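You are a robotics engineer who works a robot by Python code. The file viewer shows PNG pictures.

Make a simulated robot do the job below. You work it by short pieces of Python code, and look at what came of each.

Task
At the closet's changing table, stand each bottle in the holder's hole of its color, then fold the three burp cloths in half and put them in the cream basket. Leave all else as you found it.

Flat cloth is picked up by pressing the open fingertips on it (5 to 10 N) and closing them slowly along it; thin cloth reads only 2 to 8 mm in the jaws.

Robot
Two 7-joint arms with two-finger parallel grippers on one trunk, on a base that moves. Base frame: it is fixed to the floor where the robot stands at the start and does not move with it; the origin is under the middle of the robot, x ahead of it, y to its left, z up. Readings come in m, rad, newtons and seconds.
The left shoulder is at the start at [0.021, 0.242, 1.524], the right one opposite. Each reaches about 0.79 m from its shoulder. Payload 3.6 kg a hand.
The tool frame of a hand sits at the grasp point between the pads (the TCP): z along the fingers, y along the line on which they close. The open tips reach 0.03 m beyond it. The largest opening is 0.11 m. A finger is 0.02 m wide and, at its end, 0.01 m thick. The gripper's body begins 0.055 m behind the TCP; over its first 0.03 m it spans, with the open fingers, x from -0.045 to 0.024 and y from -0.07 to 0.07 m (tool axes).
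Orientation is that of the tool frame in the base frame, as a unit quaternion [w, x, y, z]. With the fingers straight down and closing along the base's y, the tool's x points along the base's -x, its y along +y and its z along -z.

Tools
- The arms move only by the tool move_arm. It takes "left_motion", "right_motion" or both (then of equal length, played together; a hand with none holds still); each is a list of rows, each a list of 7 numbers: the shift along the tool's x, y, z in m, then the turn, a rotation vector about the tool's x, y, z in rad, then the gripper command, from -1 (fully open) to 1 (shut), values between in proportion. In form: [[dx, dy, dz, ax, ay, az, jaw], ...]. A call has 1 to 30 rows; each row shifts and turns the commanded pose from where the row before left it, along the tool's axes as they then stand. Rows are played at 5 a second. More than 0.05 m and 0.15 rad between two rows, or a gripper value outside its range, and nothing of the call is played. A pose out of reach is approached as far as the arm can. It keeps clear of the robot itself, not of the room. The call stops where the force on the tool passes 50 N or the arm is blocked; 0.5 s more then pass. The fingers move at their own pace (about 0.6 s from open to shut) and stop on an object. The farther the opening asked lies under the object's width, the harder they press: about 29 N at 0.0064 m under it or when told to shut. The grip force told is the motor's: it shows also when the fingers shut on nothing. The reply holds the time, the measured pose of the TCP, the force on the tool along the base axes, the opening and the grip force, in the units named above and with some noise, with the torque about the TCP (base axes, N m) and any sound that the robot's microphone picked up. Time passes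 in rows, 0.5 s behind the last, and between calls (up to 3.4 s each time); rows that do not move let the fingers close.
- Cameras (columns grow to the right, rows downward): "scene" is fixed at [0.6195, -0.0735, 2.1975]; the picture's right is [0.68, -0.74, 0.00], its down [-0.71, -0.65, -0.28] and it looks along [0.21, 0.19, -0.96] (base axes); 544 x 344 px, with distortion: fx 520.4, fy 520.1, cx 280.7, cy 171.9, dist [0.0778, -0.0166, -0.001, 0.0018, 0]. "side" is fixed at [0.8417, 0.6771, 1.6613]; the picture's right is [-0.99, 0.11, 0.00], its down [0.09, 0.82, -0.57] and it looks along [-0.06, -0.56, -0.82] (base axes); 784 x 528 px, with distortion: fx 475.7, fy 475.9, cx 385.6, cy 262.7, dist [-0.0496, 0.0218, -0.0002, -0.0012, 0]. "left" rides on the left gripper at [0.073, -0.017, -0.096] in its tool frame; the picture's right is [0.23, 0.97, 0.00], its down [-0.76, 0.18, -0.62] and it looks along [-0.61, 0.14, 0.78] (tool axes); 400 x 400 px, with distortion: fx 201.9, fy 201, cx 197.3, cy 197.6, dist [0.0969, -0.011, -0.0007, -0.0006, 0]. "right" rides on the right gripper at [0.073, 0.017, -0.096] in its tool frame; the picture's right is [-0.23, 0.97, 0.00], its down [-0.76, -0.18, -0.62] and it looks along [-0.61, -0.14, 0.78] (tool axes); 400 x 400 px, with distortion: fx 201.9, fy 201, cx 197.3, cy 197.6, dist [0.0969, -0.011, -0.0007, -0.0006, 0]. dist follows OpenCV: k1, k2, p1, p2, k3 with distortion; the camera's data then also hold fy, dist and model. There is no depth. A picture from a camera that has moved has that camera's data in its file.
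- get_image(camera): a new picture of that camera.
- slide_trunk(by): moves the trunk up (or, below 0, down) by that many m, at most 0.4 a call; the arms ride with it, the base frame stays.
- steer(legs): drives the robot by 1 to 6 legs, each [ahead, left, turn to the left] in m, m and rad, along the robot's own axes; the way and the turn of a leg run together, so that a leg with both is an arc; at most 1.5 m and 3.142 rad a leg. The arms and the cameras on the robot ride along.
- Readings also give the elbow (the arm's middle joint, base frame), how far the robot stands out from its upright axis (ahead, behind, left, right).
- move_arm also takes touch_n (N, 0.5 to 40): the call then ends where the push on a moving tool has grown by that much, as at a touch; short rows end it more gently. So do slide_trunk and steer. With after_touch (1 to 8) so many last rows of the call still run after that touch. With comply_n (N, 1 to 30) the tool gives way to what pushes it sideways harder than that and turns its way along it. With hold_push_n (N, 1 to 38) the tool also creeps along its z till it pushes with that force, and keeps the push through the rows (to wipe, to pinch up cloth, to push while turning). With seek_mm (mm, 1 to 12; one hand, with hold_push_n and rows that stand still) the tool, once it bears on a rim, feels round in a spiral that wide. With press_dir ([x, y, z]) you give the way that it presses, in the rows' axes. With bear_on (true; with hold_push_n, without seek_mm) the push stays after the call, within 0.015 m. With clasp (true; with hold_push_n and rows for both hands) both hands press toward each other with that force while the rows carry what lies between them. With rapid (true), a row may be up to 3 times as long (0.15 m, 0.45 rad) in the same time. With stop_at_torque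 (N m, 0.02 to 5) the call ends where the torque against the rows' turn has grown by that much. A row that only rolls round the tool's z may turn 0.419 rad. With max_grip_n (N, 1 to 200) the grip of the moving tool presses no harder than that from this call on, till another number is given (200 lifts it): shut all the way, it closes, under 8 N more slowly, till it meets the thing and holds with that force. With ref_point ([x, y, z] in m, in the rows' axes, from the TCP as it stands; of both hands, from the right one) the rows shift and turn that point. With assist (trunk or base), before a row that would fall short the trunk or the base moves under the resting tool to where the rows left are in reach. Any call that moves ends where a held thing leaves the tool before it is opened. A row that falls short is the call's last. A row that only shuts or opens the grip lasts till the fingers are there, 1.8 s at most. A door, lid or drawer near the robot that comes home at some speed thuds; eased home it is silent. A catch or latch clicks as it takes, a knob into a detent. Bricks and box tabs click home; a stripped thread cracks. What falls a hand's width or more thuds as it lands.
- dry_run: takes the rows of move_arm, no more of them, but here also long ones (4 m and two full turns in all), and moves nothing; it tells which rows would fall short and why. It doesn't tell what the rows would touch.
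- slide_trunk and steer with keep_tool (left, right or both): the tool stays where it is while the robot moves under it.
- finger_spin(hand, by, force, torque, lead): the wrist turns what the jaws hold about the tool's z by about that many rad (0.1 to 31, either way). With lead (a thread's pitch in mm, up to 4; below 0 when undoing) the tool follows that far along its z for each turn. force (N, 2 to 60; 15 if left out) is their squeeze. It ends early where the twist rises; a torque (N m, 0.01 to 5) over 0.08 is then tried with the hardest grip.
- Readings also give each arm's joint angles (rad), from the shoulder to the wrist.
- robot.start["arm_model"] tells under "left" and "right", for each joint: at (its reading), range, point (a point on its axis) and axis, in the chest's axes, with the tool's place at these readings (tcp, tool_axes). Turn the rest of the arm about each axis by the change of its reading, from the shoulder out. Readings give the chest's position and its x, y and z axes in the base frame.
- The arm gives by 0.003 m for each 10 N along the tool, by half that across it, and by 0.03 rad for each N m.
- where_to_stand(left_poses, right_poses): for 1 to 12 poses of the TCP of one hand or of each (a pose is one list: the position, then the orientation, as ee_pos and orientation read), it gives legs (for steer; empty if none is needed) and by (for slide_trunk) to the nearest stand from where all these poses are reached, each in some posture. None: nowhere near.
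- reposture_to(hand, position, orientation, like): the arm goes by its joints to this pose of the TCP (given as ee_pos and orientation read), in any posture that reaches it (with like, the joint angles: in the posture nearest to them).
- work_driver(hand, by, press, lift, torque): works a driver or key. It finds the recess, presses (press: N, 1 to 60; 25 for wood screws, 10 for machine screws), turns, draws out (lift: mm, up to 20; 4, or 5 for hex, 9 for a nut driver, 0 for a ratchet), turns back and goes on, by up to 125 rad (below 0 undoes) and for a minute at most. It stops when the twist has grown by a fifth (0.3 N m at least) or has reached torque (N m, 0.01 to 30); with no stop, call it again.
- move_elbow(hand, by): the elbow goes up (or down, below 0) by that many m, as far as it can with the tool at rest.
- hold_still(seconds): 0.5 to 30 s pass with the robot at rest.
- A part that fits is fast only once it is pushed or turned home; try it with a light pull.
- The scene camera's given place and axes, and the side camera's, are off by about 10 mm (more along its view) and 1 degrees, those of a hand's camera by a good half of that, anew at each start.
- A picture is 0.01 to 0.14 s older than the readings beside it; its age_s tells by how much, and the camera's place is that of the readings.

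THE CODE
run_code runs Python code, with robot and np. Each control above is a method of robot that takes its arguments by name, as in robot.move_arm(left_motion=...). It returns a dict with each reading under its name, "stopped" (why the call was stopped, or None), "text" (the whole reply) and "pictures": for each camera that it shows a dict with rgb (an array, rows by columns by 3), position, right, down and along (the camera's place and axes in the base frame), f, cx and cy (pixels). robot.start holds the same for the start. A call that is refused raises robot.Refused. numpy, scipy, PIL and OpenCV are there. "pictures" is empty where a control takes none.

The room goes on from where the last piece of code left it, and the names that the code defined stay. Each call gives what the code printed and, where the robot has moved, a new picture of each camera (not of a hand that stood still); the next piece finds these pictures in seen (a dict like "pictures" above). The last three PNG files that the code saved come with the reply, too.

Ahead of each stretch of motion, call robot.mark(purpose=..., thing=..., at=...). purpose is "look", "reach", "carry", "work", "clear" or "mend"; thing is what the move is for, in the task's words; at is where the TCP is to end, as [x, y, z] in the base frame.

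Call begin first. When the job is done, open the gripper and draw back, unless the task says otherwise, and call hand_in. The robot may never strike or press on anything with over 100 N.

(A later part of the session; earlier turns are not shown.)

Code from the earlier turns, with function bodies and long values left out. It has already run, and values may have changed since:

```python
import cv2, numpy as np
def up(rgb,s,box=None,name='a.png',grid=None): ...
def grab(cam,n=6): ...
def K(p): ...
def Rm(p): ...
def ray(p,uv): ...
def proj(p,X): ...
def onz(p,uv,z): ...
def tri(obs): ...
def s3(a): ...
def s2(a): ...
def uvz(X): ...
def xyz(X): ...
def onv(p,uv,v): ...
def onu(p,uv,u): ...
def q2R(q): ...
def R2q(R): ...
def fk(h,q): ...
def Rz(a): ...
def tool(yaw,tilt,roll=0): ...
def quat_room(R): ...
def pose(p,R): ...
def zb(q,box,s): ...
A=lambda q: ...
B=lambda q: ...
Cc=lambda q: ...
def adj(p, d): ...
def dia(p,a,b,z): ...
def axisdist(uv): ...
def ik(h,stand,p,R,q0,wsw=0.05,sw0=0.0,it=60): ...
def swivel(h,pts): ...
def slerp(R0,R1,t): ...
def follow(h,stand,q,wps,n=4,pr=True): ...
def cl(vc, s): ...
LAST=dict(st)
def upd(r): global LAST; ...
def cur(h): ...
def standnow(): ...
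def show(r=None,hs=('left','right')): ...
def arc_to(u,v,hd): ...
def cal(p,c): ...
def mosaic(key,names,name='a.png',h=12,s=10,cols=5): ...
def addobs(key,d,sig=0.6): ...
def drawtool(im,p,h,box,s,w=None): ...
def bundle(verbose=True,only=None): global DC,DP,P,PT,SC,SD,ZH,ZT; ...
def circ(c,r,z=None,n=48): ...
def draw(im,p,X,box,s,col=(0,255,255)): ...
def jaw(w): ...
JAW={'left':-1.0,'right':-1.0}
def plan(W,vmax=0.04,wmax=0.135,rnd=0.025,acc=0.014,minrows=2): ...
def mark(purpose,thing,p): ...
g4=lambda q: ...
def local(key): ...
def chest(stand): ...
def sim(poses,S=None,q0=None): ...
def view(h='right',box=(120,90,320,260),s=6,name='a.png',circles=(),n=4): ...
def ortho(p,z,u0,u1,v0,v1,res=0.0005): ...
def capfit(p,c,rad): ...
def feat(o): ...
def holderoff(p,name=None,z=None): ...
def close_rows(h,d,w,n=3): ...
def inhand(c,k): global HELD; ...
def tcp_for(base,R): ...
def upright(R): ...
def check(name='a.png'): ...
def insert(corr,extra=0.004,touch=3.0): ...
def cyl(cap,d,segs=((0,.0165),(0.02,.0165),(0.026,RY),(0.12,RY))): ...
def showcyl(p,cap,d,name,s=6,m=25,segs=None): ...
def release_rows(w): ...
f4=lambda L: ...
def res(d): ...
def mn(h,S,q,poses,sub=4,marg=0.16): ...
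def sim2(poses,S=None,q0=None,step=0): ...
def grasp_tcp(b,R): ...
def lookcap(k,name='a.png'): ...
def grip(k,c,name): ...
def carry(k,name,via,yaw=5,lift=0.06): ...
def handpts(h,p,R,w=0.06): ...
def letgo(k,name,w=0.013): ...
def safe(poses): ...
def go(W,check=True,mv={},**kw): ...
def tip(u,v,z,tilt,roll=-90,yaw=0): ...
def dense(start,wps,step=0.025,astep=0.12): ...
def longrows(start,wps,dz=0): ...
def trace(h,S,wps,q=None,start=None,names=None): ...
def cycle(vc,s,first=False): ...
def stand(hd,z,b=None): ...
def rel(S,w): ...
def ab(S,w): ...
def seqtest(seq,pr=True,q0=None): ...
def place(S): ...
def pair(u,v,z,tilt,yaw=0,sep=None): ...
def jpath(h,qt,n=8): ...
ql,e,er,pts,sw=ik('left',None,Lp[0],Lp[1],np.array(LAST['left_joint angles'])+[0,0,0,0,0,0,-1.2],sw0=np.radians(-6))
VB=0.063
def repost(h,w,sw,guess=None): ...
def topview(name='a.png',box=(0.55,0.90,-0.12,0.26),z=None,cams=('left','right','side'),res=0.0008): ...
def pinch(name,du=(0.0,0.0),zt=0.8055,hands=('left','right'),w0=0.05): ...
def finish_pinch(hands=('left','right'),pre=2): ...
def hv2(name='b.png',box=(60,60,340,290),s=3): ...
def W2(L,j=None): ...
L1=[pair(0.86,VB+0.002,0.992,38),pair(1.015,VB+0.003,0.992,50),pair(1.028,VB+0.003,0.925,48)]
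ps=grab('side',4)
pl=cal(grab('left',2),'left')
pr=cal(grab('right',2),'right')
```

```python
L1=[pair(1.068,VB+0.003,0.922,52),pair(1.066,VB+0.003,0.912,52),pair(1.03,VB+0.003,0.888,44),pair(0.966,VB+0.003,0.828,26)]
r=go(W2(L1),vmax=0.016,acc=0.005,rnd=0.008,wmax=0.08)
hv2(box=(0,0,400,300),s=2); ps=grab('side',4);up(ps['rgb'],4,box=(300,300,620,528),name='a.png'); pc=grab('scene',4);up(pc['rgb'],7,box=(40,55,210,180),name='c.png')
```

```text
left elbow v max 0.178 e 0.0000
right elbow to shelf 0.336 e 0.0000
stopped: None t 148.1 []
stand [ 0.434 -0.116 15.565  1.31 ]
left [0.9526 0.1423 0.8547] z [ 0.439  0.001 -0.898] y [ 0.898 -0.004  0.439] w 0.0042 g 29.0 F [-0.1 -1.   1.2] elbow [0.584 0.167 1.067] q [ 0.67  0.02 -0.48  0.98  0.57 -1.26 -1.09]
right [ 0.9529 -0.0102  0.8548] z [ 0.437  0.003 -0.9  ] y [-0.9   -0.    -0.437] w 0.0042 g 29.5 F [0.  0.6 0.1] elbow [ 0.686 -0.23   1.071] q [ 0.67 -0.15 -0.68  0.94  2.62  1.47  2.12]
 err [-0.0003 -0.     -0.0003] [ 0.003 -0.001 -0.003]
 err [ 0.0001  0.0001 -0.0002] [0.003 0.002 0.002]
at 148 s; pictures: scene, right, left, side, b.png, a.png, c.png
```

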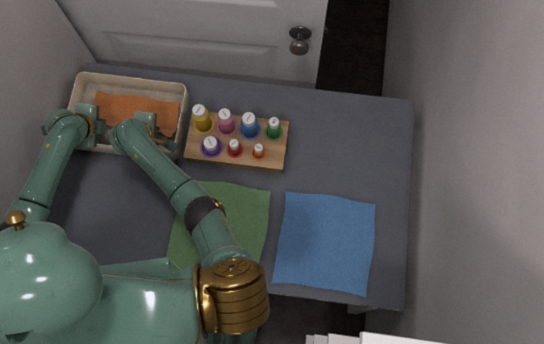

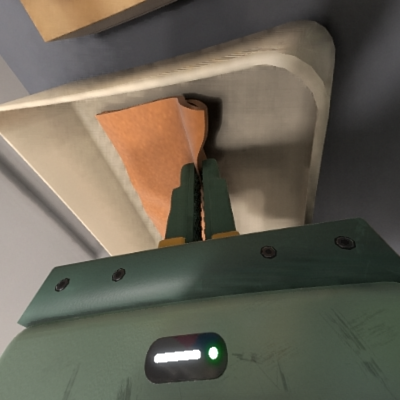

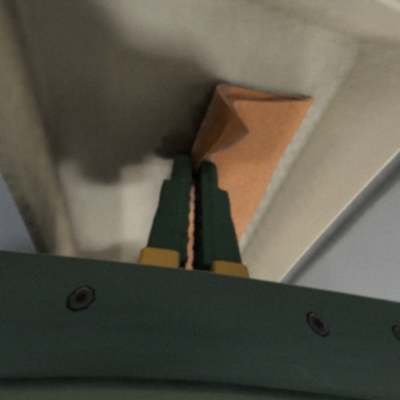

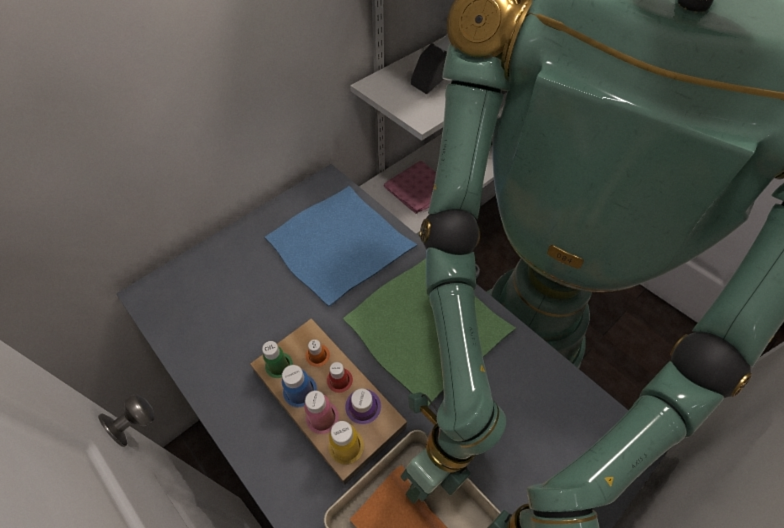

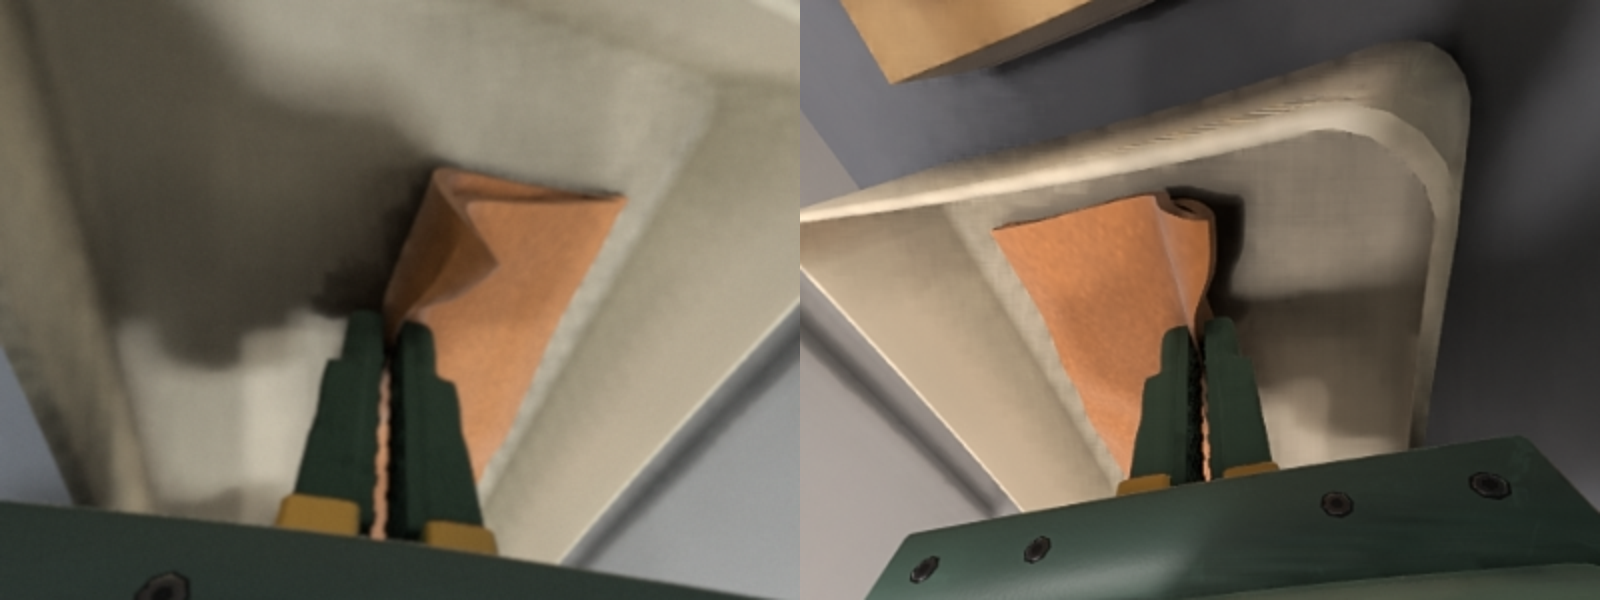

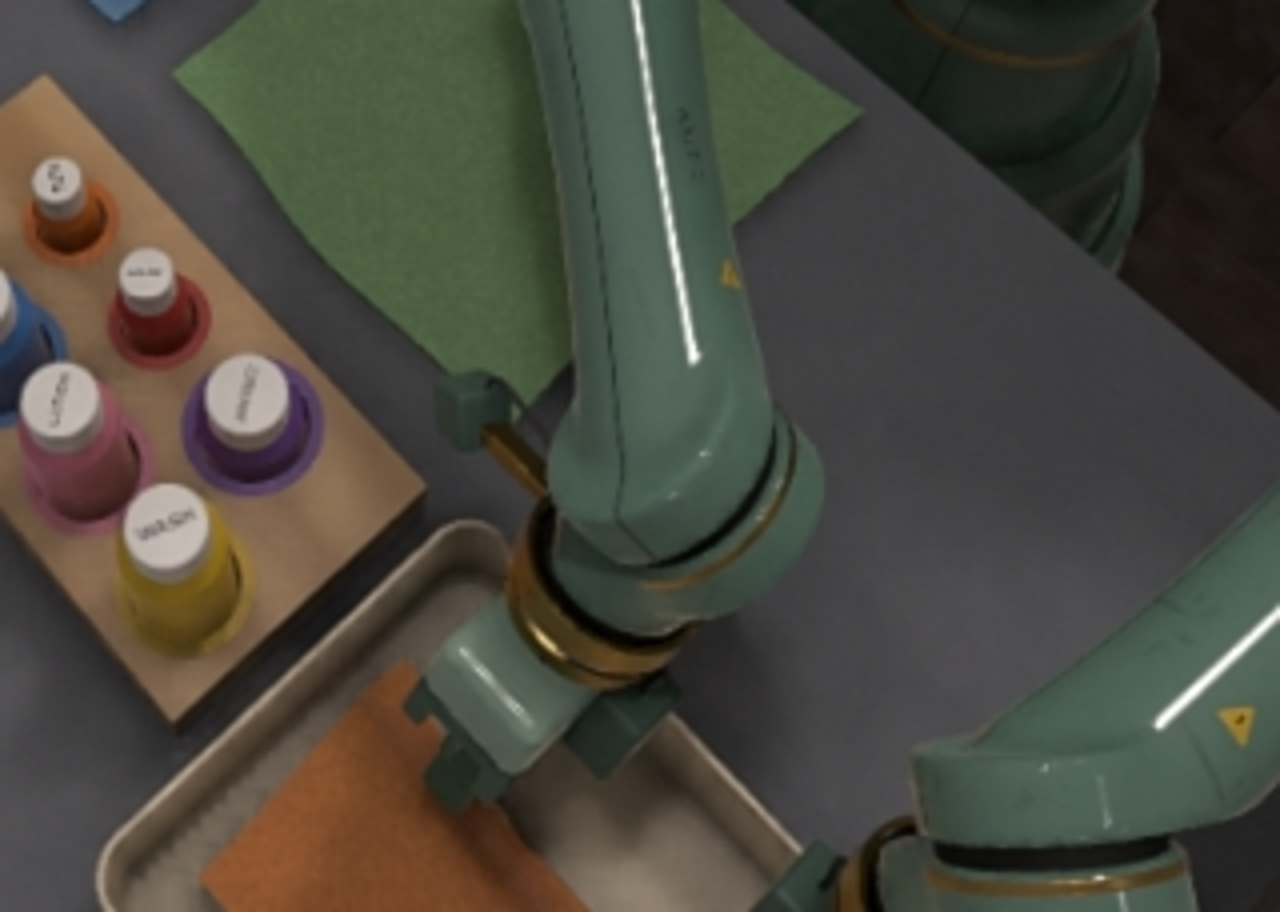

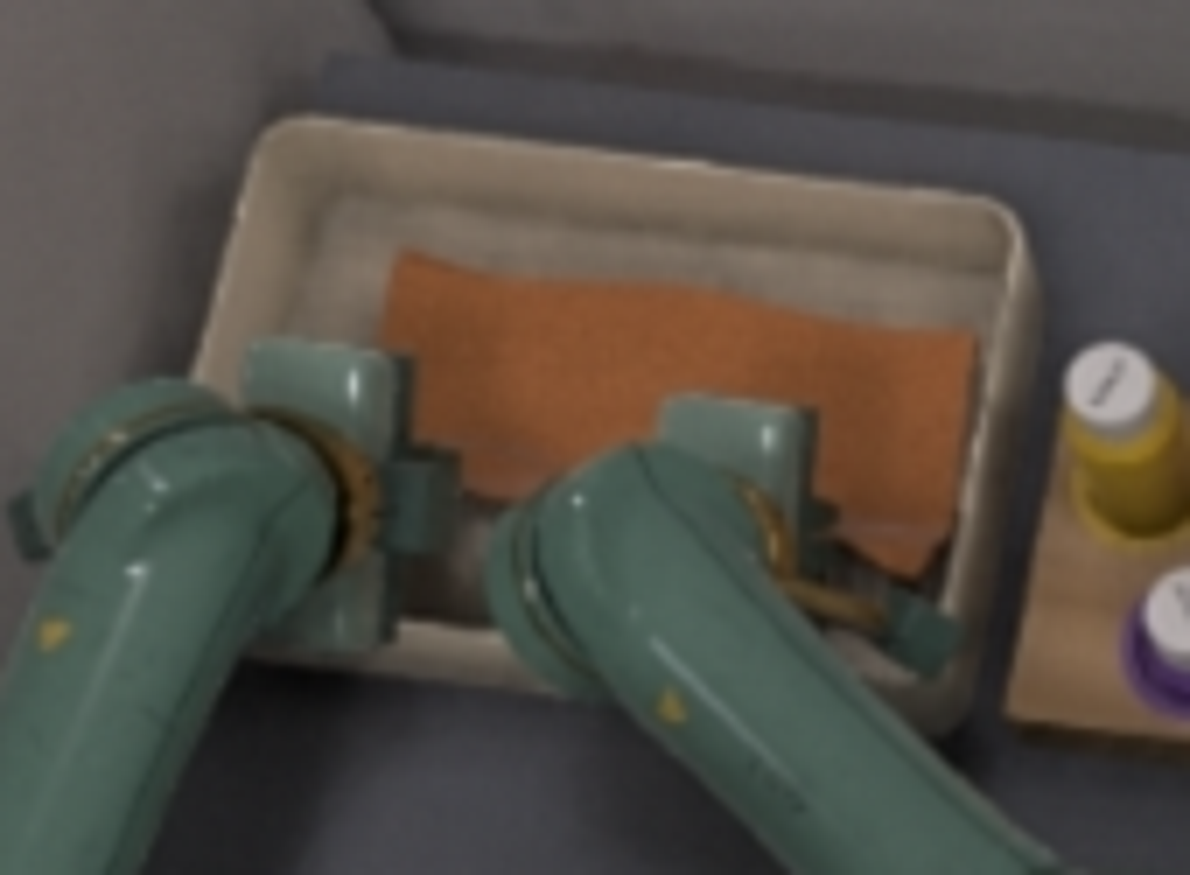

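```python
mark('clear','orange burp cloth',pair(0.93,VB,0.90,20)[1][0])
r=upd(robot.move_arm(left_motion=[[0,0,0,0,0,0,jaw(0.018)]],right_motion=[[0,0,0,0,0,0,jaw(0.018)]])); JAW['left']=JAW['right']=jaw(0.018)
L1=[pair(0.942,VB+0.003,0.829,17),pair(0.935,VB+0.003,0.85,15),pair(0.93,VB,0.90,18)]
r=go(W2(L1),vmax=0.02,acc=0.006,rnd=0.008,wmax=0.08)
hv2(box=(0,0,400,300),s=2); pc=grab('scene',4);up(pc['rgb'],7,box=(40,55,210,180),name='c.png')
```

```text
left elbow v max 0.167 e 0.0001
right elbow to shelf 0.331 e 0.0000
stopped: None t 151.1 []
stand [ 0.434 -0.116 15.565  1.31 ]
left [0.9209 0.1388 0.9288] z [ 0.306  0.    -0.952] y [0.952 0.004 0.306] w 0.0182 g 0.1 F [-0.9 -0.4  0.6] elbow [0.578 0.156 1.062] q [ 0.63 -0.02 -0.34  1.3   0.73 -1.85 -0.9 ]
right [ 0.9198 -0.0137  0.928 ] z [ 0.313 -0.003 -0.95 ] y [-0.95  -0.004 -0.313] w 0.0182 g 0.1 F [ 0.1  0.1 -0.3] elbow [ 0.685 -0.24   1.067] q [ 0.65 -0.12 -0.64  1.27  2.49  1.99  1.82]
 err [ 0.0002 -0.0005  0.0003] [-0.001  0.003  0.004]
 err [-0.0009 -0.0004 -0.0005] [-0.004 -0.004  0.002]
at 151 s; pictures: scene, right, left, side, b.png, c.png
```

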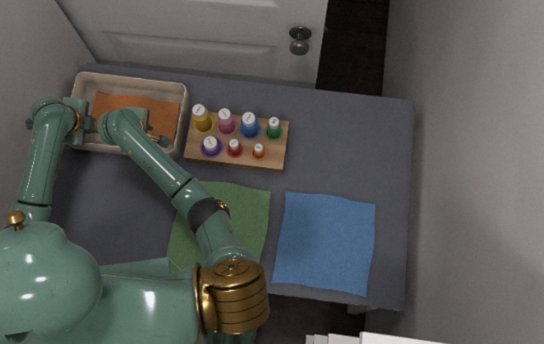

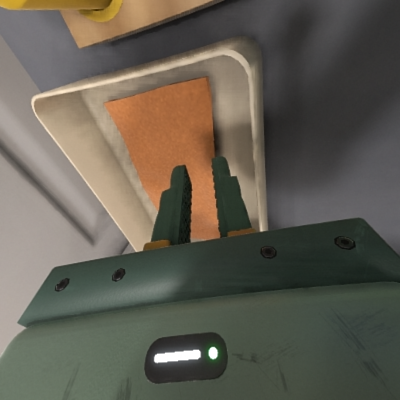

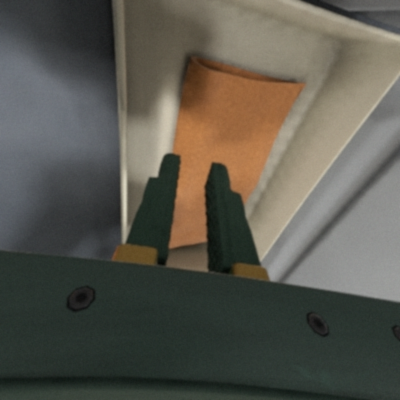

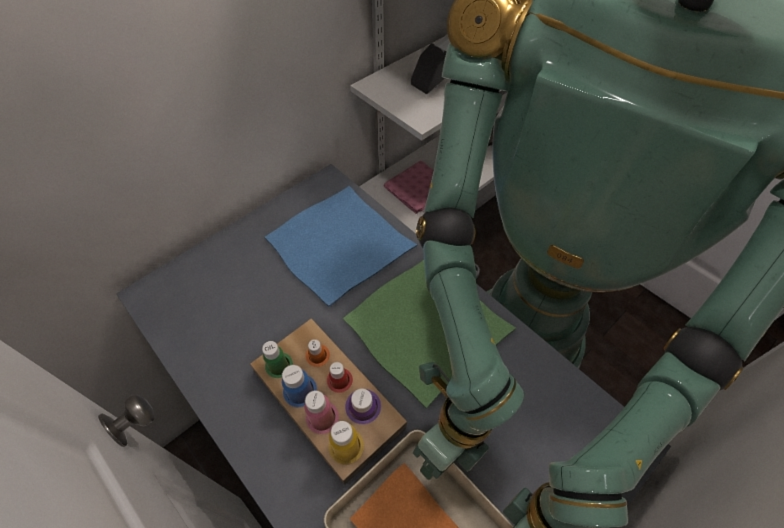

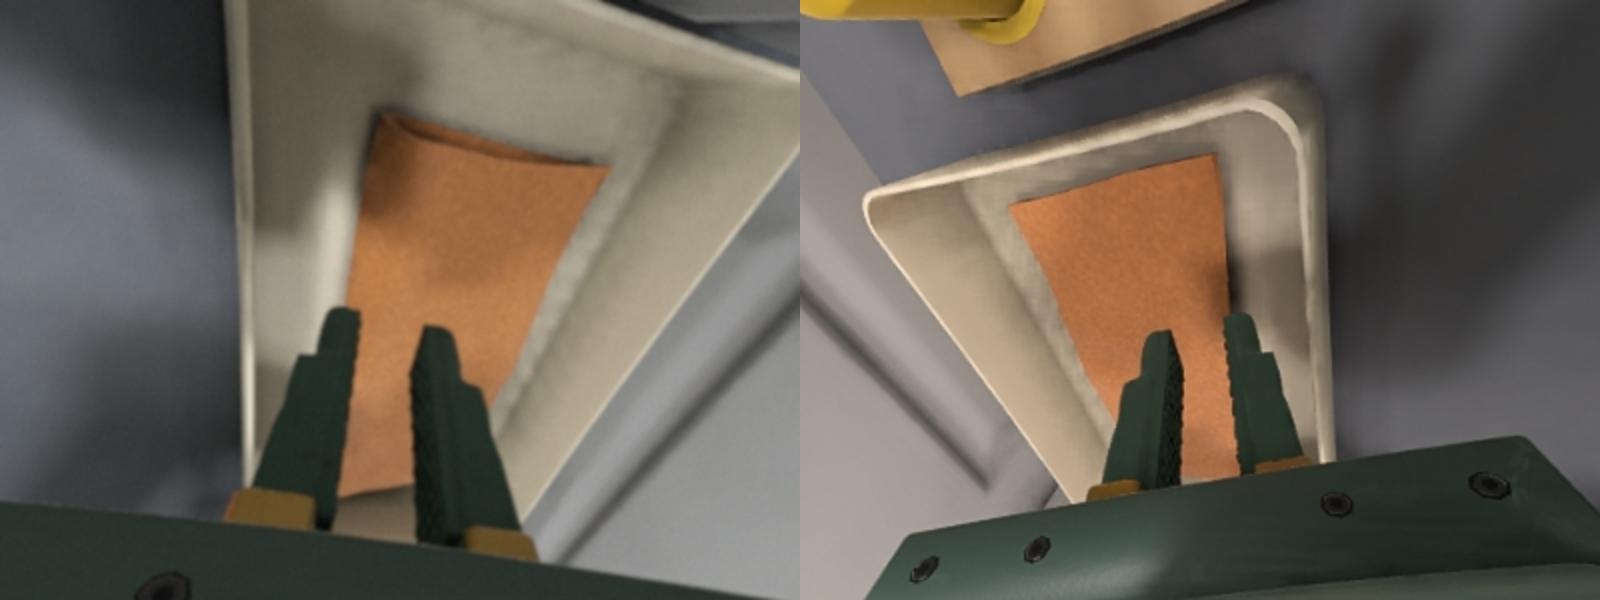

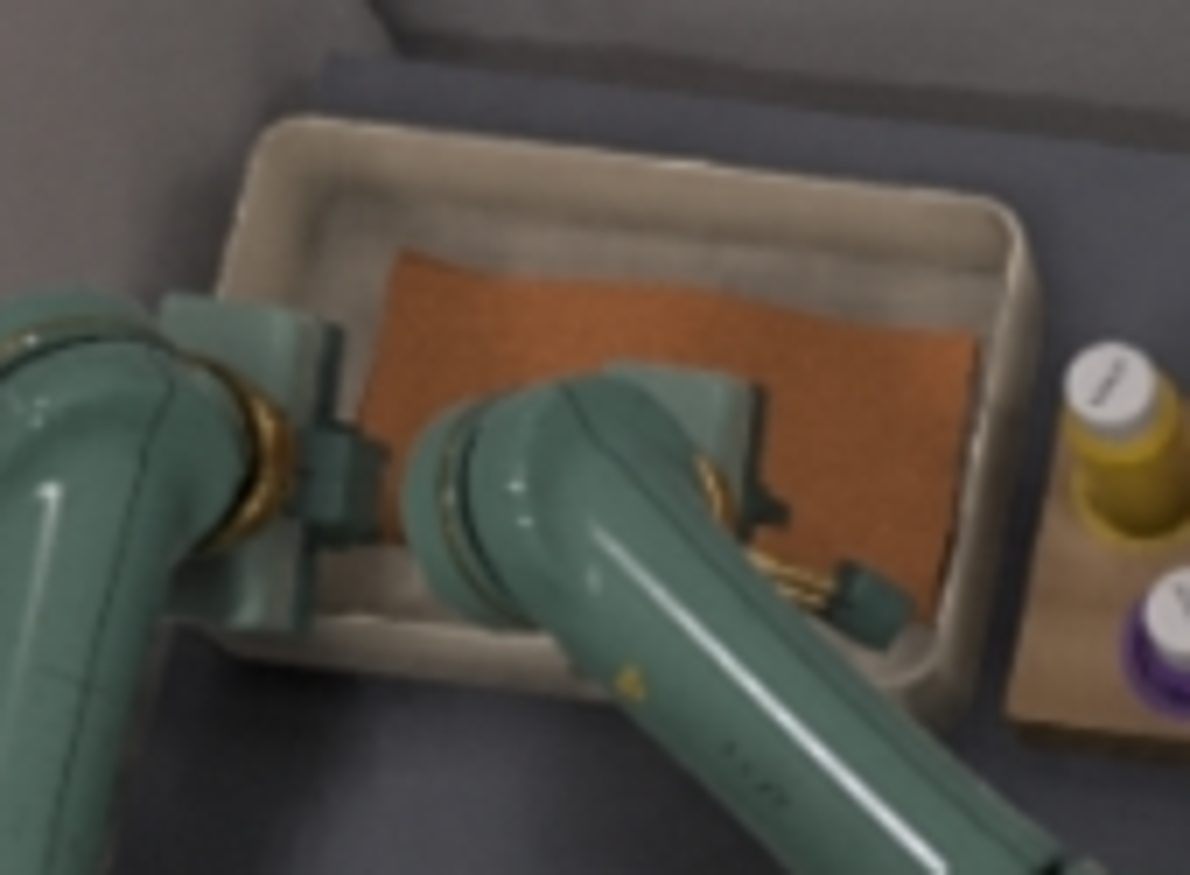

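```python
SEP=0.077
def chestdist(h,S,q):
    t,T,pts,_=fk(h,q); E,Wr=pts[3],pts[5]; X=E+np.linspace(0,1,20)[:,None]*(Wr-E); return np.hypot(X[:,0],X[:,1]).min()
for hd in(15.565,5,-5):
    S=stand(hd,1.31); Lq,Rq=pair(0.714,-0.23,0.83,0)
    for h,w in(('left',Lq),('right',Rq)):
        for sw in(-10,0,10,20,30):
            q,e,er,pts,s_=ik(h,S,w[0],w[1],np.array(LAST[h+'_joint angles']),sw0=np.radians(sw),wsw=0.2)
            print(hd,h,sw,'e %.3f'%e,'got %.0f'%np.degrees(s_),'chest %.3f'%chestdist(h,S,q),'elbow',pts[3].round(3),'q',q.round(2))
print('known ok',chestdist('right',None,[0.27,-0.1,-0.82,1.57,2.44,2.22,1.9]),chestdist('left',None,[0.11,-0.02,-0.21,1.87,0.95,-2.48,-0.67]),chestdist('right',None,[0.19,-0.08,-0.18,1.99,2.31,1.84,-0.29]),'refused',chestdist('left',None,ql))
L1=[pair(0.83,0.02,0.905,14),pair(0.76,-0.15,0.87,5),pair(0.714,-0.23,0.84,0)]
rows,poses=plan(W2(L1),vmax=0.035,acc=0.008); sim2(poses,step=2); print(robot.dry_run(left_motion=rows['left'],right_motion=rows['right'])['text'])
```

```text
15.565 left -10 e 0.000 got -9 chest 0.134 elbow [0.473 0.007 1.03 ] q [ 0.16 -0.37 -0.82  1.39  0.58 -2.16 -0.25]
15.565 left 0 e 0.000 got -0 chest 0.157 elbow [0.488 0.027 1.027] q [ 0.23 -0.31 -0.91  1.39  0.72 -2.18 -0.14]
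15.565 left 10 e 0.000 got 10 chest 0.181 elbow [0.508 0.049 1.028] q [ 0.33 -0.25 -1.02  1.39  0.87 -2.17 -0.02]
15.565 left 20 e 0.000 got 20 chest 0.203 elbow [0.529 0.069 1.034] q [ 0.42 -0.2  -1.14  1.39  1.   -2.14  0.07]
15.565 left 30 e 0.000 got 30 chest 0.223 elbow [0.551 0.086 1.043] q [ 0.52 -0.16 -1.26  1.39  1.11 -2.08  0.15]
15.565 right -10 e 0.000 got -10 chest 0.198 elbow [ 0.428 -0.319  1.011] q [-0.31 -0.17  0.17  2.19  2.21  2.27  0.78]
15.565 right 0 e 0.000 got 0 chest 0.240 elbow [ 0.433 -0.362  1.008] q [-0.33 -0.02  0.07  2.19  2.31  2.29  0.93]
15.565 right 10 e 0.000 got 10 chest 0.275 elbow [ 0.444 -0.405  1.011] q [-0.33  0.12 -0.02  2.19  2.43  2.27  1.11]
15.565 right 20 e 0.000 got 20 chest 0.304 elbow [ 0.462 -0.445  1.018] q [-0.32  0.27 -0.11  2.19  2.57  2.23  1.3 ]
15.565 right 30 e 0.000 got 30 chest 0.325 elbow [ 0.484 -0.481  1.029] q [-0.3   0.42 -0.21  2.19  2.71  2.16  1.5 ]
5 left -10 e 0.000 got -10 chest 0.148 elbow [0.482 0.017 1.018] q [ 0.11 -0.29 -0.71  1.55  0.61 -2.23 -0.16]
5 left 0 e 0.000 got -0 chest 0.176 elbow [0.503 0.042 1.014] q [ 0.19 -0.21 -0.82  1.55  0.77 -2.25 -0.02]
5 left 10 e 0.000 got 10 chest 0.201 elbow [0.527 0.065 1.015] q [ 0.28 -0.13 -0.93  1.55  0.92 -2.25  0.11]
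5 left 20 e 0.000 got 20 chest 0.224 elbow [0.552 0.085 1.021] q [ 0.38 -0.07 -1.05  1.55  1.04 -2.21  0.21]
5 left 30 e 0.000 got 30 chest 0.243 elbow [0.578 0.102 1.032] q [ 0.49 -0.02 -1.18  1.55  1.14 -2.14  0.29]
5 right -10 e 0.000 got -10 chest 0.203 elbow [ 0.429 -0.325  1.001] q [-0.18 -0.12 -0.02  2.08  2.15  2.33  0.76]
5 right 0 e 0.000 got 0 chest 0.242 elbow [ 0.435 -0.366  0.999] q [-0.17  0.02 -0.12  2.08  2.26  2.35  0.91]
5 right 10 e 0.000 got 10 chest 0.276 elbow [ 0.447 -0.407  1.001] q [-0.15  0.16 -0.22  2.08  2.4   2.33  1.08]
5 right 20 e 0.000 got 20 chest 0.304 elbow [ 0.463 -0.445  1.008] q [-0.11  0.3  -0.33  2.08  2.55  2.28  1.27]
5 right 30 e 0.000 got 30 chest 0.324 elbow [ 0.484 -0.48   1.02 ] q [-0.05  0.44 -0.45  2.08  2.71  2.21  1.47]
-5 left -10 e 0.000 got -10 chest 0.164 elbow [0.493 0.03  1.008] q [ 0.05 -0.22 -0.62  1.69  0.65 -2.29 -0.07]
-5 left 0 e 0.000 got -0 chest 0.193 elbow [0.518 0.055 1.005] q [ 0.13 -0.12 -0.73  1.69  0.81 -2.31  0.09]
-5 left 10 e 0.000 got 10 chest 0.218 elbow [0.545 0.078 1.006] q [ 0.22 -0.03 -0.84  1.69  0.95 -2.3   0.22]
-5 left 20 e 0.000 got 20 chest 0.241 elbow [0.574 0.098 1.012] q [ 0.32  0.05 -0.96  1.69  1.07 -2.26  0.33]
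-5 left 30 e 0.000 got 30 chest 0.258 elbow [0.604 0.114 1.023] q [ 0.43  0.11 -1.09  1.69  1.16 -2.19  0.42]
-5 right -10 e 0.000 got -10 chest 0.200 elbow [ 0.43  -0.322  0.999] q [-0.07 -0.12 -0.18  1.95  2.12  2.34  0.74]
-5 right 0 e 0.000 got 0 chest 0.238 elbow [ 0.435 -0.362  0.996] q [-0.04  0.01 -0.28  1.95  2.24  2.37  0.88]
-5 right 10 e 0.000 got 10 chest 0.271 elbow [ 0.445 -0.401  0.998] q [ 0.01  0.14 -0.39  1.95  2.39  2.35  1.04]
-5 right 20 e 0.000 got 20 chest 0.298 elbow [ 0.46  -0.438  1.005] q [ 0.07  0.27 -0.51  1.95  2.55  2.3   1.23]
-5 right 30 e 0.000 got 30 chest 0.318 elbow [ 0.478 -0.471  1.017] q [ 0.15  0.38 -0.64  1.95  2.72  2.23  1.42]
known ok 0.2166948446085688 0.2436489832206561 0.23684592469156152 refused 0.22174545002509094
left 15 rows e 0.0000 sw -6.0 10.0 elbow min [0.485 0.048 1.017] max [0.572 0.154 1.057] q end [ 0.33 -0.26 -1.01  1.42  0.89 -2.22  0.  ]
[[ 0.   10.27  0.57  0.15  1.06  0.61 -0.03 -0.34  1.33  0.73 -1.88 -0.89]
 [ 0.    6.96  0.55  0.14  1.04  0.5  -0.05 -0.32  1.5   0.75 -2.02 -0.82]
 [ 0.    0.73  0.51  0.11  1.02  0.33 -0.1  -0.33  1.72  0.76 -2.22 -0.71]
 [ 0.   -4.52  0.49  0.07  1.02  0.26 -0.2  -0.42  1.73  0.69 -2.27 -0.61]
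 [ 0.   -4.42  0.48  0.06  1.02  0.23 -0.24 -0.57  1.67  0.69 -2.3  -0.44]
 [ 0.    0.24  0.49  0.05  1.02  0.25 -0.25 -0.76  1.58  0.77 -2.31 -0.22]
 [ 0.    5.9   0.5   0.05  1.03  0.3  -0.25 -0.93  1.47  0.84 -2.26 -0.07]
 [ 0.    9.84  0.51  0.05  1.03  0.33 -0.26 -1.01  1.42  0.89 -2.22  0.  ]]
right 15 rows e 0.0000 sw 18.0 33.0 elbow min [ 0.487 -0.485  1.02 ] max [ 0.683 -0.245  1.063] q end [-0.27  0.44 -0.21  2.22  2.7   2.21  1.49]
[[ 0.   18.16  0.68 -0.24  1.06  0.63 -0.11 -0.66  1.31  2.49  2.02  1.81]
 [ 0.   20.58  0.67 -0.27  1.05  0.56 -0.04 -0.72  1.49  2.45  2.16  1.79]
 [ 0.   24.6   0.66 -0.31  1.03  0.48  0.08 -0.8   1.75  2.41  2.37  1.77]
 [ 0.   27.42  0.64 -0.37  1.02  0.36  0.24 -0.76  1.94  2.46  2.41  1.74]
 [ 0.   29.99  0.61 -0.42  1.02  0.21  0.38 -0.66  2.08  2.55  2.38  1.71]
 [ 0.   33.21  0.57 -0.47  1.03  0.02  0.49 -0.5   2.18  2.66  2.3   1.69]
 [ 0.   32.09  0.51 -0.49  1.03 -0.19  0.48 -0.31  2.21  2.7   2.23  1.57]
 [ 0.   31.01  0.49 -0.48  1.03 -0.27  0.44 -0.21  2.22  2.7   2.21  1.49]]
every row is in reach
at 151 s; pictures: scene, side
```

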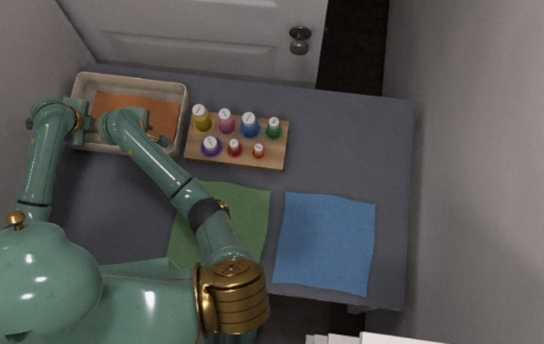

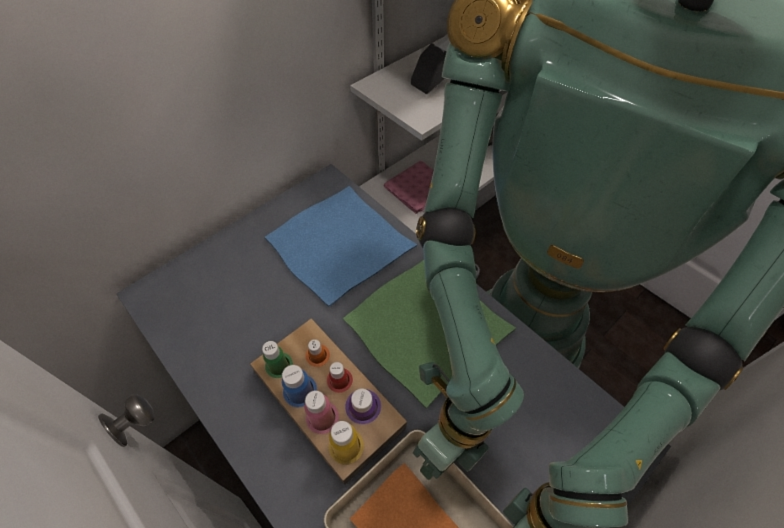

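```python
Lq,Rq=pair(0.715,-0.23,0.803,0)
qL=ik('left',None,*Lq,np.array(LAST['left_joint angles']),sw0=np.radians(26),wsw=0.2)[0]
qR=ik('right',None,*Rq,np.array(LAST['right_joint angles']),sw0=np.radians(2),wsw=0.2)[0]
back=[pair(0.73,-0.225,0.86,4),pair(0.765,-0.20,0.915,12),pair(0.79,-0.12,0.935,18),pair(0.80,-0.04,0.95,24),pair(0.81,0.02,0.962,28),pair(0.83,VB,0.98,33),pair(0.88,VB,0.992,40),pair(1.04,VB,0.99,50)]
trace('left',None,[b[0] for b in back],q=qL);trace('right',None,[b[1] for b in back],q=qR)
qr=ik('right',None,*pair(0.715,-0.23,0.85,0)[1],np.array(LAST['right_joint angles']),sw0=np.radians(3),wsw=0.2)[0]; jpath('right',qr,10)
```

```text
l 1 e 0.000 sw   24 elbow [0.54  0.079 1.038] v range 0.078 0.079 q [ 0.48 -0.18 -1.15  1.49  1.05 -2.21  0.15]
l 2 e 0.000 sw   25 elbow [0.55  0.095 1.042] v range 0.085 0.095 q [ 0.52 -0.14 -1.09  1.66  1.07 -2.34  0.19]
l 3 e 0.000 sw   30 elbow [0.545 0.161 1.04 ] v range 0.111 0.161 q [ 0.55  0.07 -1.01  1.86  1.08 -2.3   0.09]
l 4 e 0.000 sw   38 elbow [0.523 0.232 1.048] v range 0.179 0.232 q [ 0.55  0.3  -0.93  2.02  1.05 -2.15 -0.06]
l 5 e 0.000 sw   44 elbow [0.502 0.279 1.062] v range 0.248 0.279 q [ 0.54  0.47 -0.85  2.08  1.04 -1.98 -0.2 ]
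l 6 e 0.000 sw   48 elbow [0.49  0.307 1.077] v range 0.294 0.307 q [ 0.55  0.57 -0.78  2.09  1.   -1.81 -0.33]
l 7 e 0.000 sw   47 elbow [0.509 0.297 1.078] v range 0.297 0.302 q [ 0.6   0.52 -0.78  1.97  0.86 -1.64 -0.44]
l 8 e 0.000 sw   45 elbow [0.601 0.24  1.11 ] v range 0.24 0.29 q [ 0.87  0.25 -0.85  1.29  0.62 -1.09 -0.75]
r 1 e 0.000 sw    7 elbow [ 0.45  -0.393  1.007] v range -0.393 -0.377 q [-0.28  0.1  -0.01  2.27  2.33  2.36  1.02]
r 2 e 0.000 sw   10 elbow [ 0.491 -0.4    1.002] v range -0.4 -0.395 q [-0.16  0.17 -0.13  2.38  2.18  2.53  1.02]
r 3 e 0.000 sw    4 elbow [ 0.526 -0.35   0.996] v range -0.39 -0.35 q [-0.    0.06 -0.37  2.29  1.95  2.55  1.11]
r 4 e 0.000 sw   -2 elbow [ 0.537 -0.294  1.001] v range -0.335 -0.294 q [ 0.09 -0.09 -0.56  2.15  1.82  2.44  1.27]
r 5 e 0.000 sw   -3 elbow [ 0.552 -0.254  1.011] v range -0.28 -0.254 q [ 0.18 -0.19 -0.66  1.99  1.78  2.35  1.41]
r 6 e 0.000 sw    2 elbow [ 0.582 -0.232  1.024] v range -0.24 -0.232 q [ 0.3  -0.23 -0.74  1.85  1.79  2.31  1.55]
r 7 e 0.000 sw    7 elbow [ 0.608 -0.237  1.029] v range -0.237 -0.234 q [ 0.38 -0.19 -0.72  1.77  1.9   2.13  1.67]
r 8 e 0.000 sw   12 elbow [ 0.685 -0.227  1.072] v range -0.237 -0.227 q [ 0.66 -0.17 -0.55  1.28  2.22  1.53  1.98]
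[ 0.919 -0.014  0.928] hand zmin 0.893 vmax 0.032 elbow [ 0.685 -0.24   1.067]
[ 0.899 -0.034  0.913] hand zmin 0.879 vmax 0.010 elbow [ 0.663 -0.253  1.048]
[ 0.878 -0.058  0.9  ] hand zmin 0.867 vmax -0.015 elbow [ 0.639 -0.267  1.031]
[ 0.858 -0.087  0.889] hand zmin 0.856 vmax -0.045 elbow [ 0.613 -0.281  1.018]
[ 0.838 -0.119  0.88 ] hand zmin 0.848 vmax -0.078 elbow [ 0.586 -0.296  1.007]
[ 0.816 -0.154  0.873] hand zmin 0.841 vmax -0.114 elbow [ 0.558 -0.311  1.   ]
[ 0.793 -0.191  0.869] hand zmin 0.837 vmax -0.151 elbow [ 0.529 -0.327  0.997]
[ 0.768 -0.23   0.868] hand zmin 0.837 vmax -0.188 elbow [ 0.499 -0.342  0.996]
[ 0.742 -0.269  0.872] hand zmin 0.841 vmax -0.225 elbow [ 0.47  -0.358  1.   ]
[ 0.715 -0.307  0.88 ] hand zmin 0.850 vmax -0.262 elbow [ 0.441 -0.374  1.007]
at 151 s; pictures: none, as the robot has not moved
```

```python
def swv(h): return np.degrees(swivel(h,fk(h,LAST[h+'_joint angles'])[2]))
mark('reach','green burp cloth',pair(0.715,-0.23,0.801,0)[1][0])
L1=[pair(0.84,0.03,0.905,14),pair(0.765,-0.14,0.865,4)]
r=go(W2(L1,jaw(0.05)),vmax=0.04,acc=0.01); print(swv('left'),swv('right'))
if not r['stopped']:
    r=upd(robot.move_elbow(hand='right',by=-0.03)); show(r,['right']); print(swv('right'),[l for l in r['text'].split('\n') if not l.startswith(('left_','right_','chest','robot','trunk','stands','time'))])
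rows,poses=plan(W2([pair(0.722,-0.225,0.84,0),pair(0.7155,-0.23,0.822,0)]),vmax=0.03,acc=0.007); sim2(poses)
```

```text
left elbow v max 0.154 e 0.0000
right elbow to shelf 0.118 e 0.0000
stopped: None t 153.7 []
stand [ 0.434 -0.116 15.565  1.31 ]
left [ 0.7622 -0.0626  0.8952] z [ 0.071 -0.002 -0.997] y [ 0.997 -0.003  0.071] w 0.0502 g 0.0 F [-0.1 -0.4  0.9] elbow [0.51  0.091 1.022] q [ 0.36 -0.13 -0.81  1.59  0.94 -2.31 -0.15]
right [ 0.7618 -0.2169  0.8948] z [ 0.07   0.009 -0.998] y [-0.998  0.008 -0.07 ] w 0.0502 g 0.0 F [-0.1  0.2 -0.3] elbow [ 0.576 -0.441  1.017] q [ 0.08  0.4  -0.53  2.11  2.59  2.35  1.64]
 err [-0.0007  0.0004  0.0003] [-0.002 -0.001 -0.003]
 err [-0.0011  0.0001 -0.0001] [ 0.009  0.    -0.007]
10.776125056556353 28.57454963538275
stopped: None t 154.6 []
stand [ 0.434 -0.116 15.565  1.31 ]
right [ 0.7623 -0.2168  0.8951] z [ 0.067  0.005 -0.998] y [-0.998  0.009 -0.067] w 0.0502 g 0.0 F [-0.1 -0.1  0.1] elbow [ 0.54  -0.4    1.001] q [ 0.    0.23 -0.37  2.11  2.35  2.46  1.35]
15.380372322380799 ['stops so far: 1']
left 8 rows e 0.0000 sw 8.0 13.0 elbow min [0.506 0.053 1.022] max [0.513 0.087 1.03 ] q end [ 0.36 -0.24 -1.04  1.36  0.87 -2.12 -0.03]
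right 8 rows e 0.0000 sw 16.0 20.0 elbow min [ 0.459 -0.442  1.002] max [ 0.537 -0.404  1.015] q end [-0.3   0.25 -0.1   2.16  2.57  2.2   1.29]
at 155 s; pictures: scene, right, left, side
```

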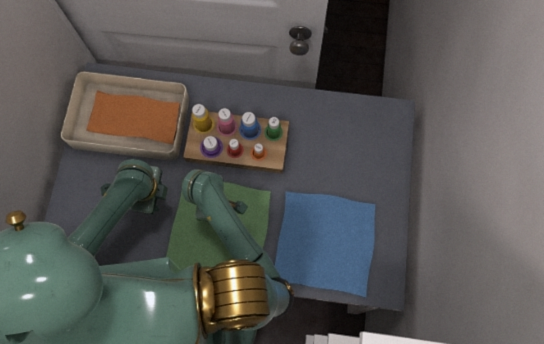

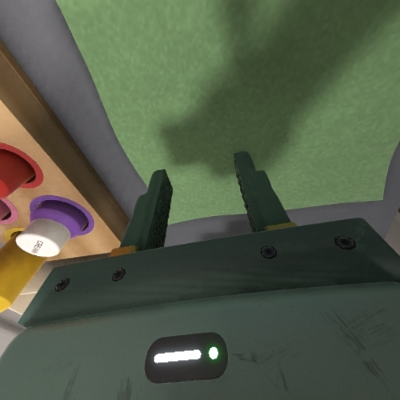

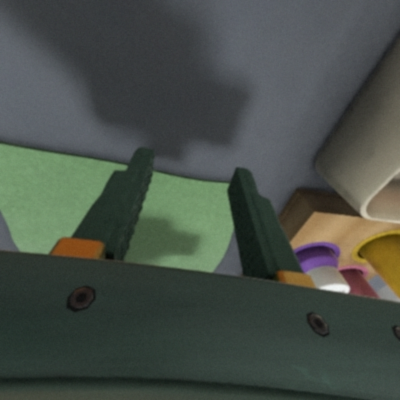

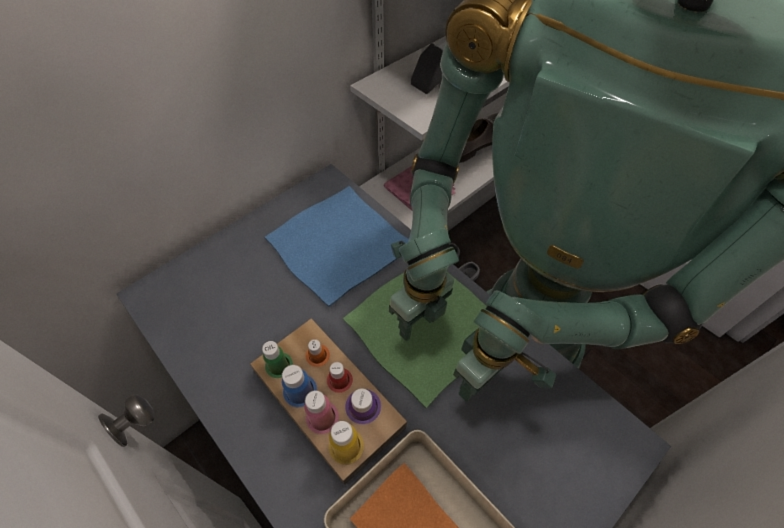

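```python
Rq=pair(0.7155,-0.23,0.838,0)[1]
qr=ik('right',None,*Rq,np.array(LAST['right_joint angles']),sw0=np.radians(2),wsw=0.2)[0]; jpath('right',qr,5)
ok=False
for sw in(2,5):
    try: r=repost('right',Rq,sw,qr); ok=True; break
    except robot.Refused as e: print(sw,e)
if ok and not r['stopped']:
    Lq,Rq2=pair(0.7155,-0.23,0.822,0)
    W={'left':[(*pair(0.722,-0.222,0.842,0)[0],None),(*Lq,None)],'right':[(Rq2[0]+[0,0,0.008],Rq2[1],None),(*Rq2,None)]}
    r=go(W,vmax=0.03,acc=0.007); print(swv('left'),swv('right'))
    topview(box=(0.55,0.90,-0.42,-0.04))
```

```text
[ 0.762 -0.217  0.896] hand zmin 0.864 vmax -0.171 elbow [ 0.541 -0.401  1.001]
[ 0.757 -0.232  0.891] hand zmin 0.859 vmax -0.188 elbow [ 0.516 -0.393  0.999]
[ 0.747 -0.253  0.885] hand zmin 0.853 vmax -0.209 elbow [ 0.49  -0.385  0.999]
[ 0.734 -0.278  0.877] hand zmin 0.845 vmax -0.234 elbow [ 0.464 -0.377  1.002]
[ 0.716 -0.307  0.868] hand zmin 0.838 vmax -0.262 elbow [ 0.438 -0.37   1.007]
stopped: None t 155.9 []
stand [ 0.434 -0.116 15.565  1.31 ]
right [ 0.7149 -0.307   0.8674] z [-0.     0.004 -1.   ] y [-1.    -0.002  0.   ] w 0.0502 g 0.1 F [ 0.1 -0.2 -0.2] elbow [ 0.434 -0.356  1.007] q [-0.3  -0.04  0.09  2.21  2.27  2.34  0.87]
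 wanted q [-0.3   0.01  0.06  2.21  2.3   2.35  0.92]
left elbow v max 0.088 e 0.0000
right elbow to shelf 0.140 e 0.0000
stopped: None t 158.2 []
stand [ 0.434 -0.116 15.565  1.31 ]
left [ 0.7158 -0.1526  0.8513] z [ 0.005  0.007 -1.   ] y [ 1.    -0.002  0.005] w 0.0502 g 0.0 F [-0.  -0.2  1.1] elbow [0.548 0.083 1.043] q [ 0.52 -0.17 -1.25  1.35  1.06 -2.05  0.11]
right [ 0.7161 -0.3076  0.8525] z [ 0.    -0.004 -1.   ] y [-1.     0.004 -0.   ] w 0.0502 g 0.0 F [-0.  -0.2 -0.1] elbow [ 0.432 -0.353  1.008] q [-0.3  -0.05  0.09  2.16  2.32  2.25  0.93]
 err [ 0.0003  0.0004 -0.0007] [ 0.007 -0.005 -0.002]
 err [ 0.0006 -0.0006  0.0005] [-0.004 -0.    -0.004]
29.34406473439587 -1.8656614475453803
at 158 s; pictures: scene, right, left, side, a.png
```

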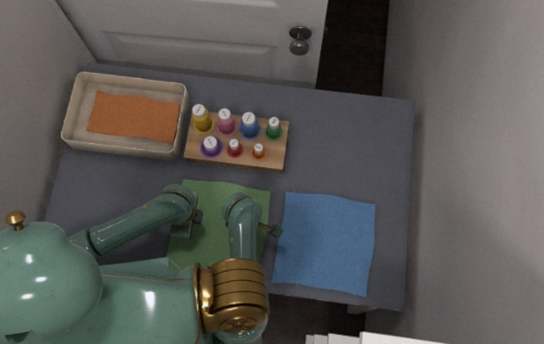

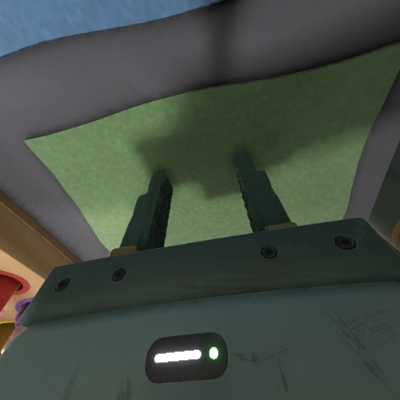

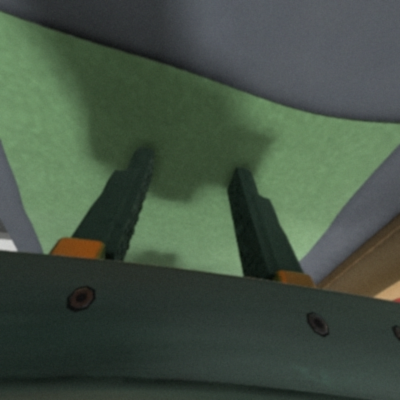

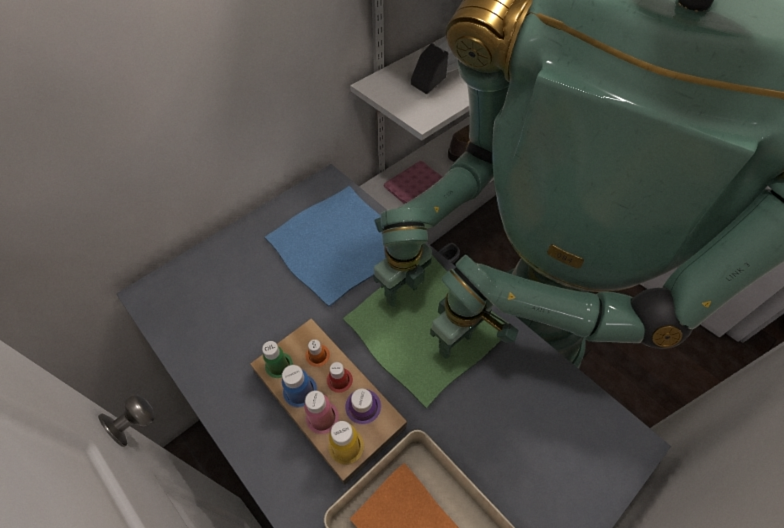

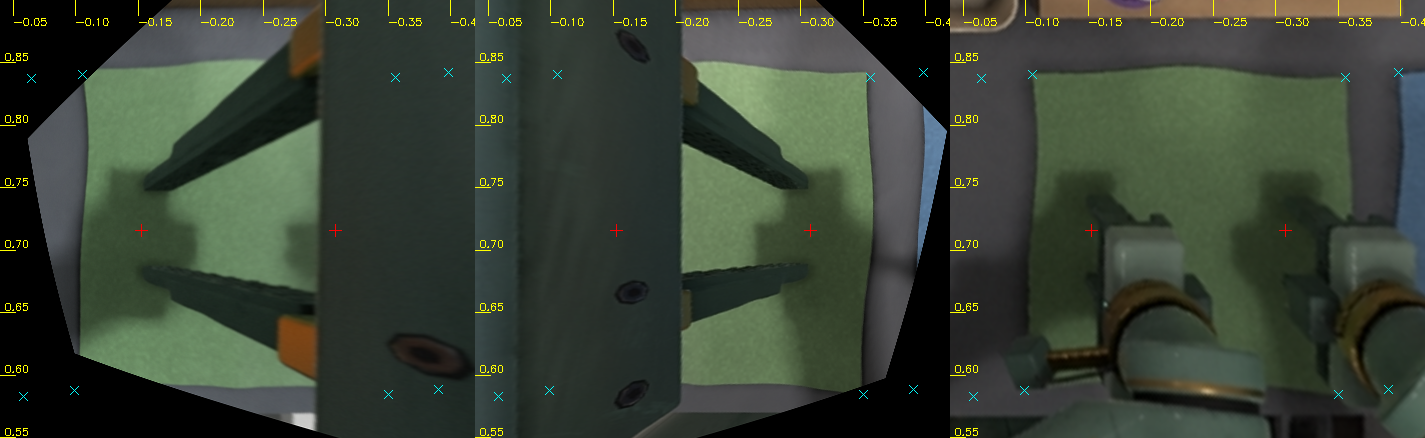

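```python
r=pinch('green burp cloth',(0.002,0.0012))
if r['stopped'] and 'held thing left' in r['stopped']: r=finish_pinch()
hv2(s=2); topview(box=(0.55,0.90,-0.42,-0.04))
```

```text
stopped: None t 159.2 []
stand [ 0.433 -0.116 15.565  1.31 ]
left [ 0.7173 -0.1531  0.8357] z [ 0.006  0.005 -1.   ] y [ 1.    -0.002  0.006] w 0.0502 g 0.0 F [-0.4  0.   2.1] elbow [0.548 0.081 1.043] q [ 0.52 -0.18 -1.26  1.3   1.02 -1.96  0.06]
right [ 0.7164 -0.3073  0.8354] z [ 0.    -0.004 -1.   ] y [-1.     0.004 -0.   ] w 0.0503 g 0.5 F [ 0.3 -0.7  1.1] elbow [ 0.431 -0.353  1.008] q [-0.31 -0.05  0.09  2.1   2.37  2.15  0.98]
stopped: None t 163.0 []
stand [ 0.433 -0.116 15.565  1.311]
left [ 0.718  -0.1533  0.8349] z [ 0.003  0.004 -1.   ] y [ 1.    -0.002  0.003] w 0.0043 g 28.6 F [ 1.7 -1.7  6. ] elbow [0.549 0.08  1.044] q [ 0.52 -0.18 -1.26  1.28  1.02 -1.96  0.05]
right [ 0.7168 -0.3068  0.8341] z [-0.001 -0.007 -1.   ] y [-1.     0.006  0.001] w 0.0044 g 29.0 F [-1.1 -0.5  7.3] elbow [ 0.431 -0.351  1.008] q [-0.3  -0.06  0.09  2.09  2.37  2.15  0.99]
["left joints allow a turn about the tool's z of: [3.142, 0.0]", "right joints allow a turn about the tool's z of: [0.0, -4.712]", 'stops so far: 1']
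at 165 s; pictures: scene, right, left, side, b.png, a.png
```

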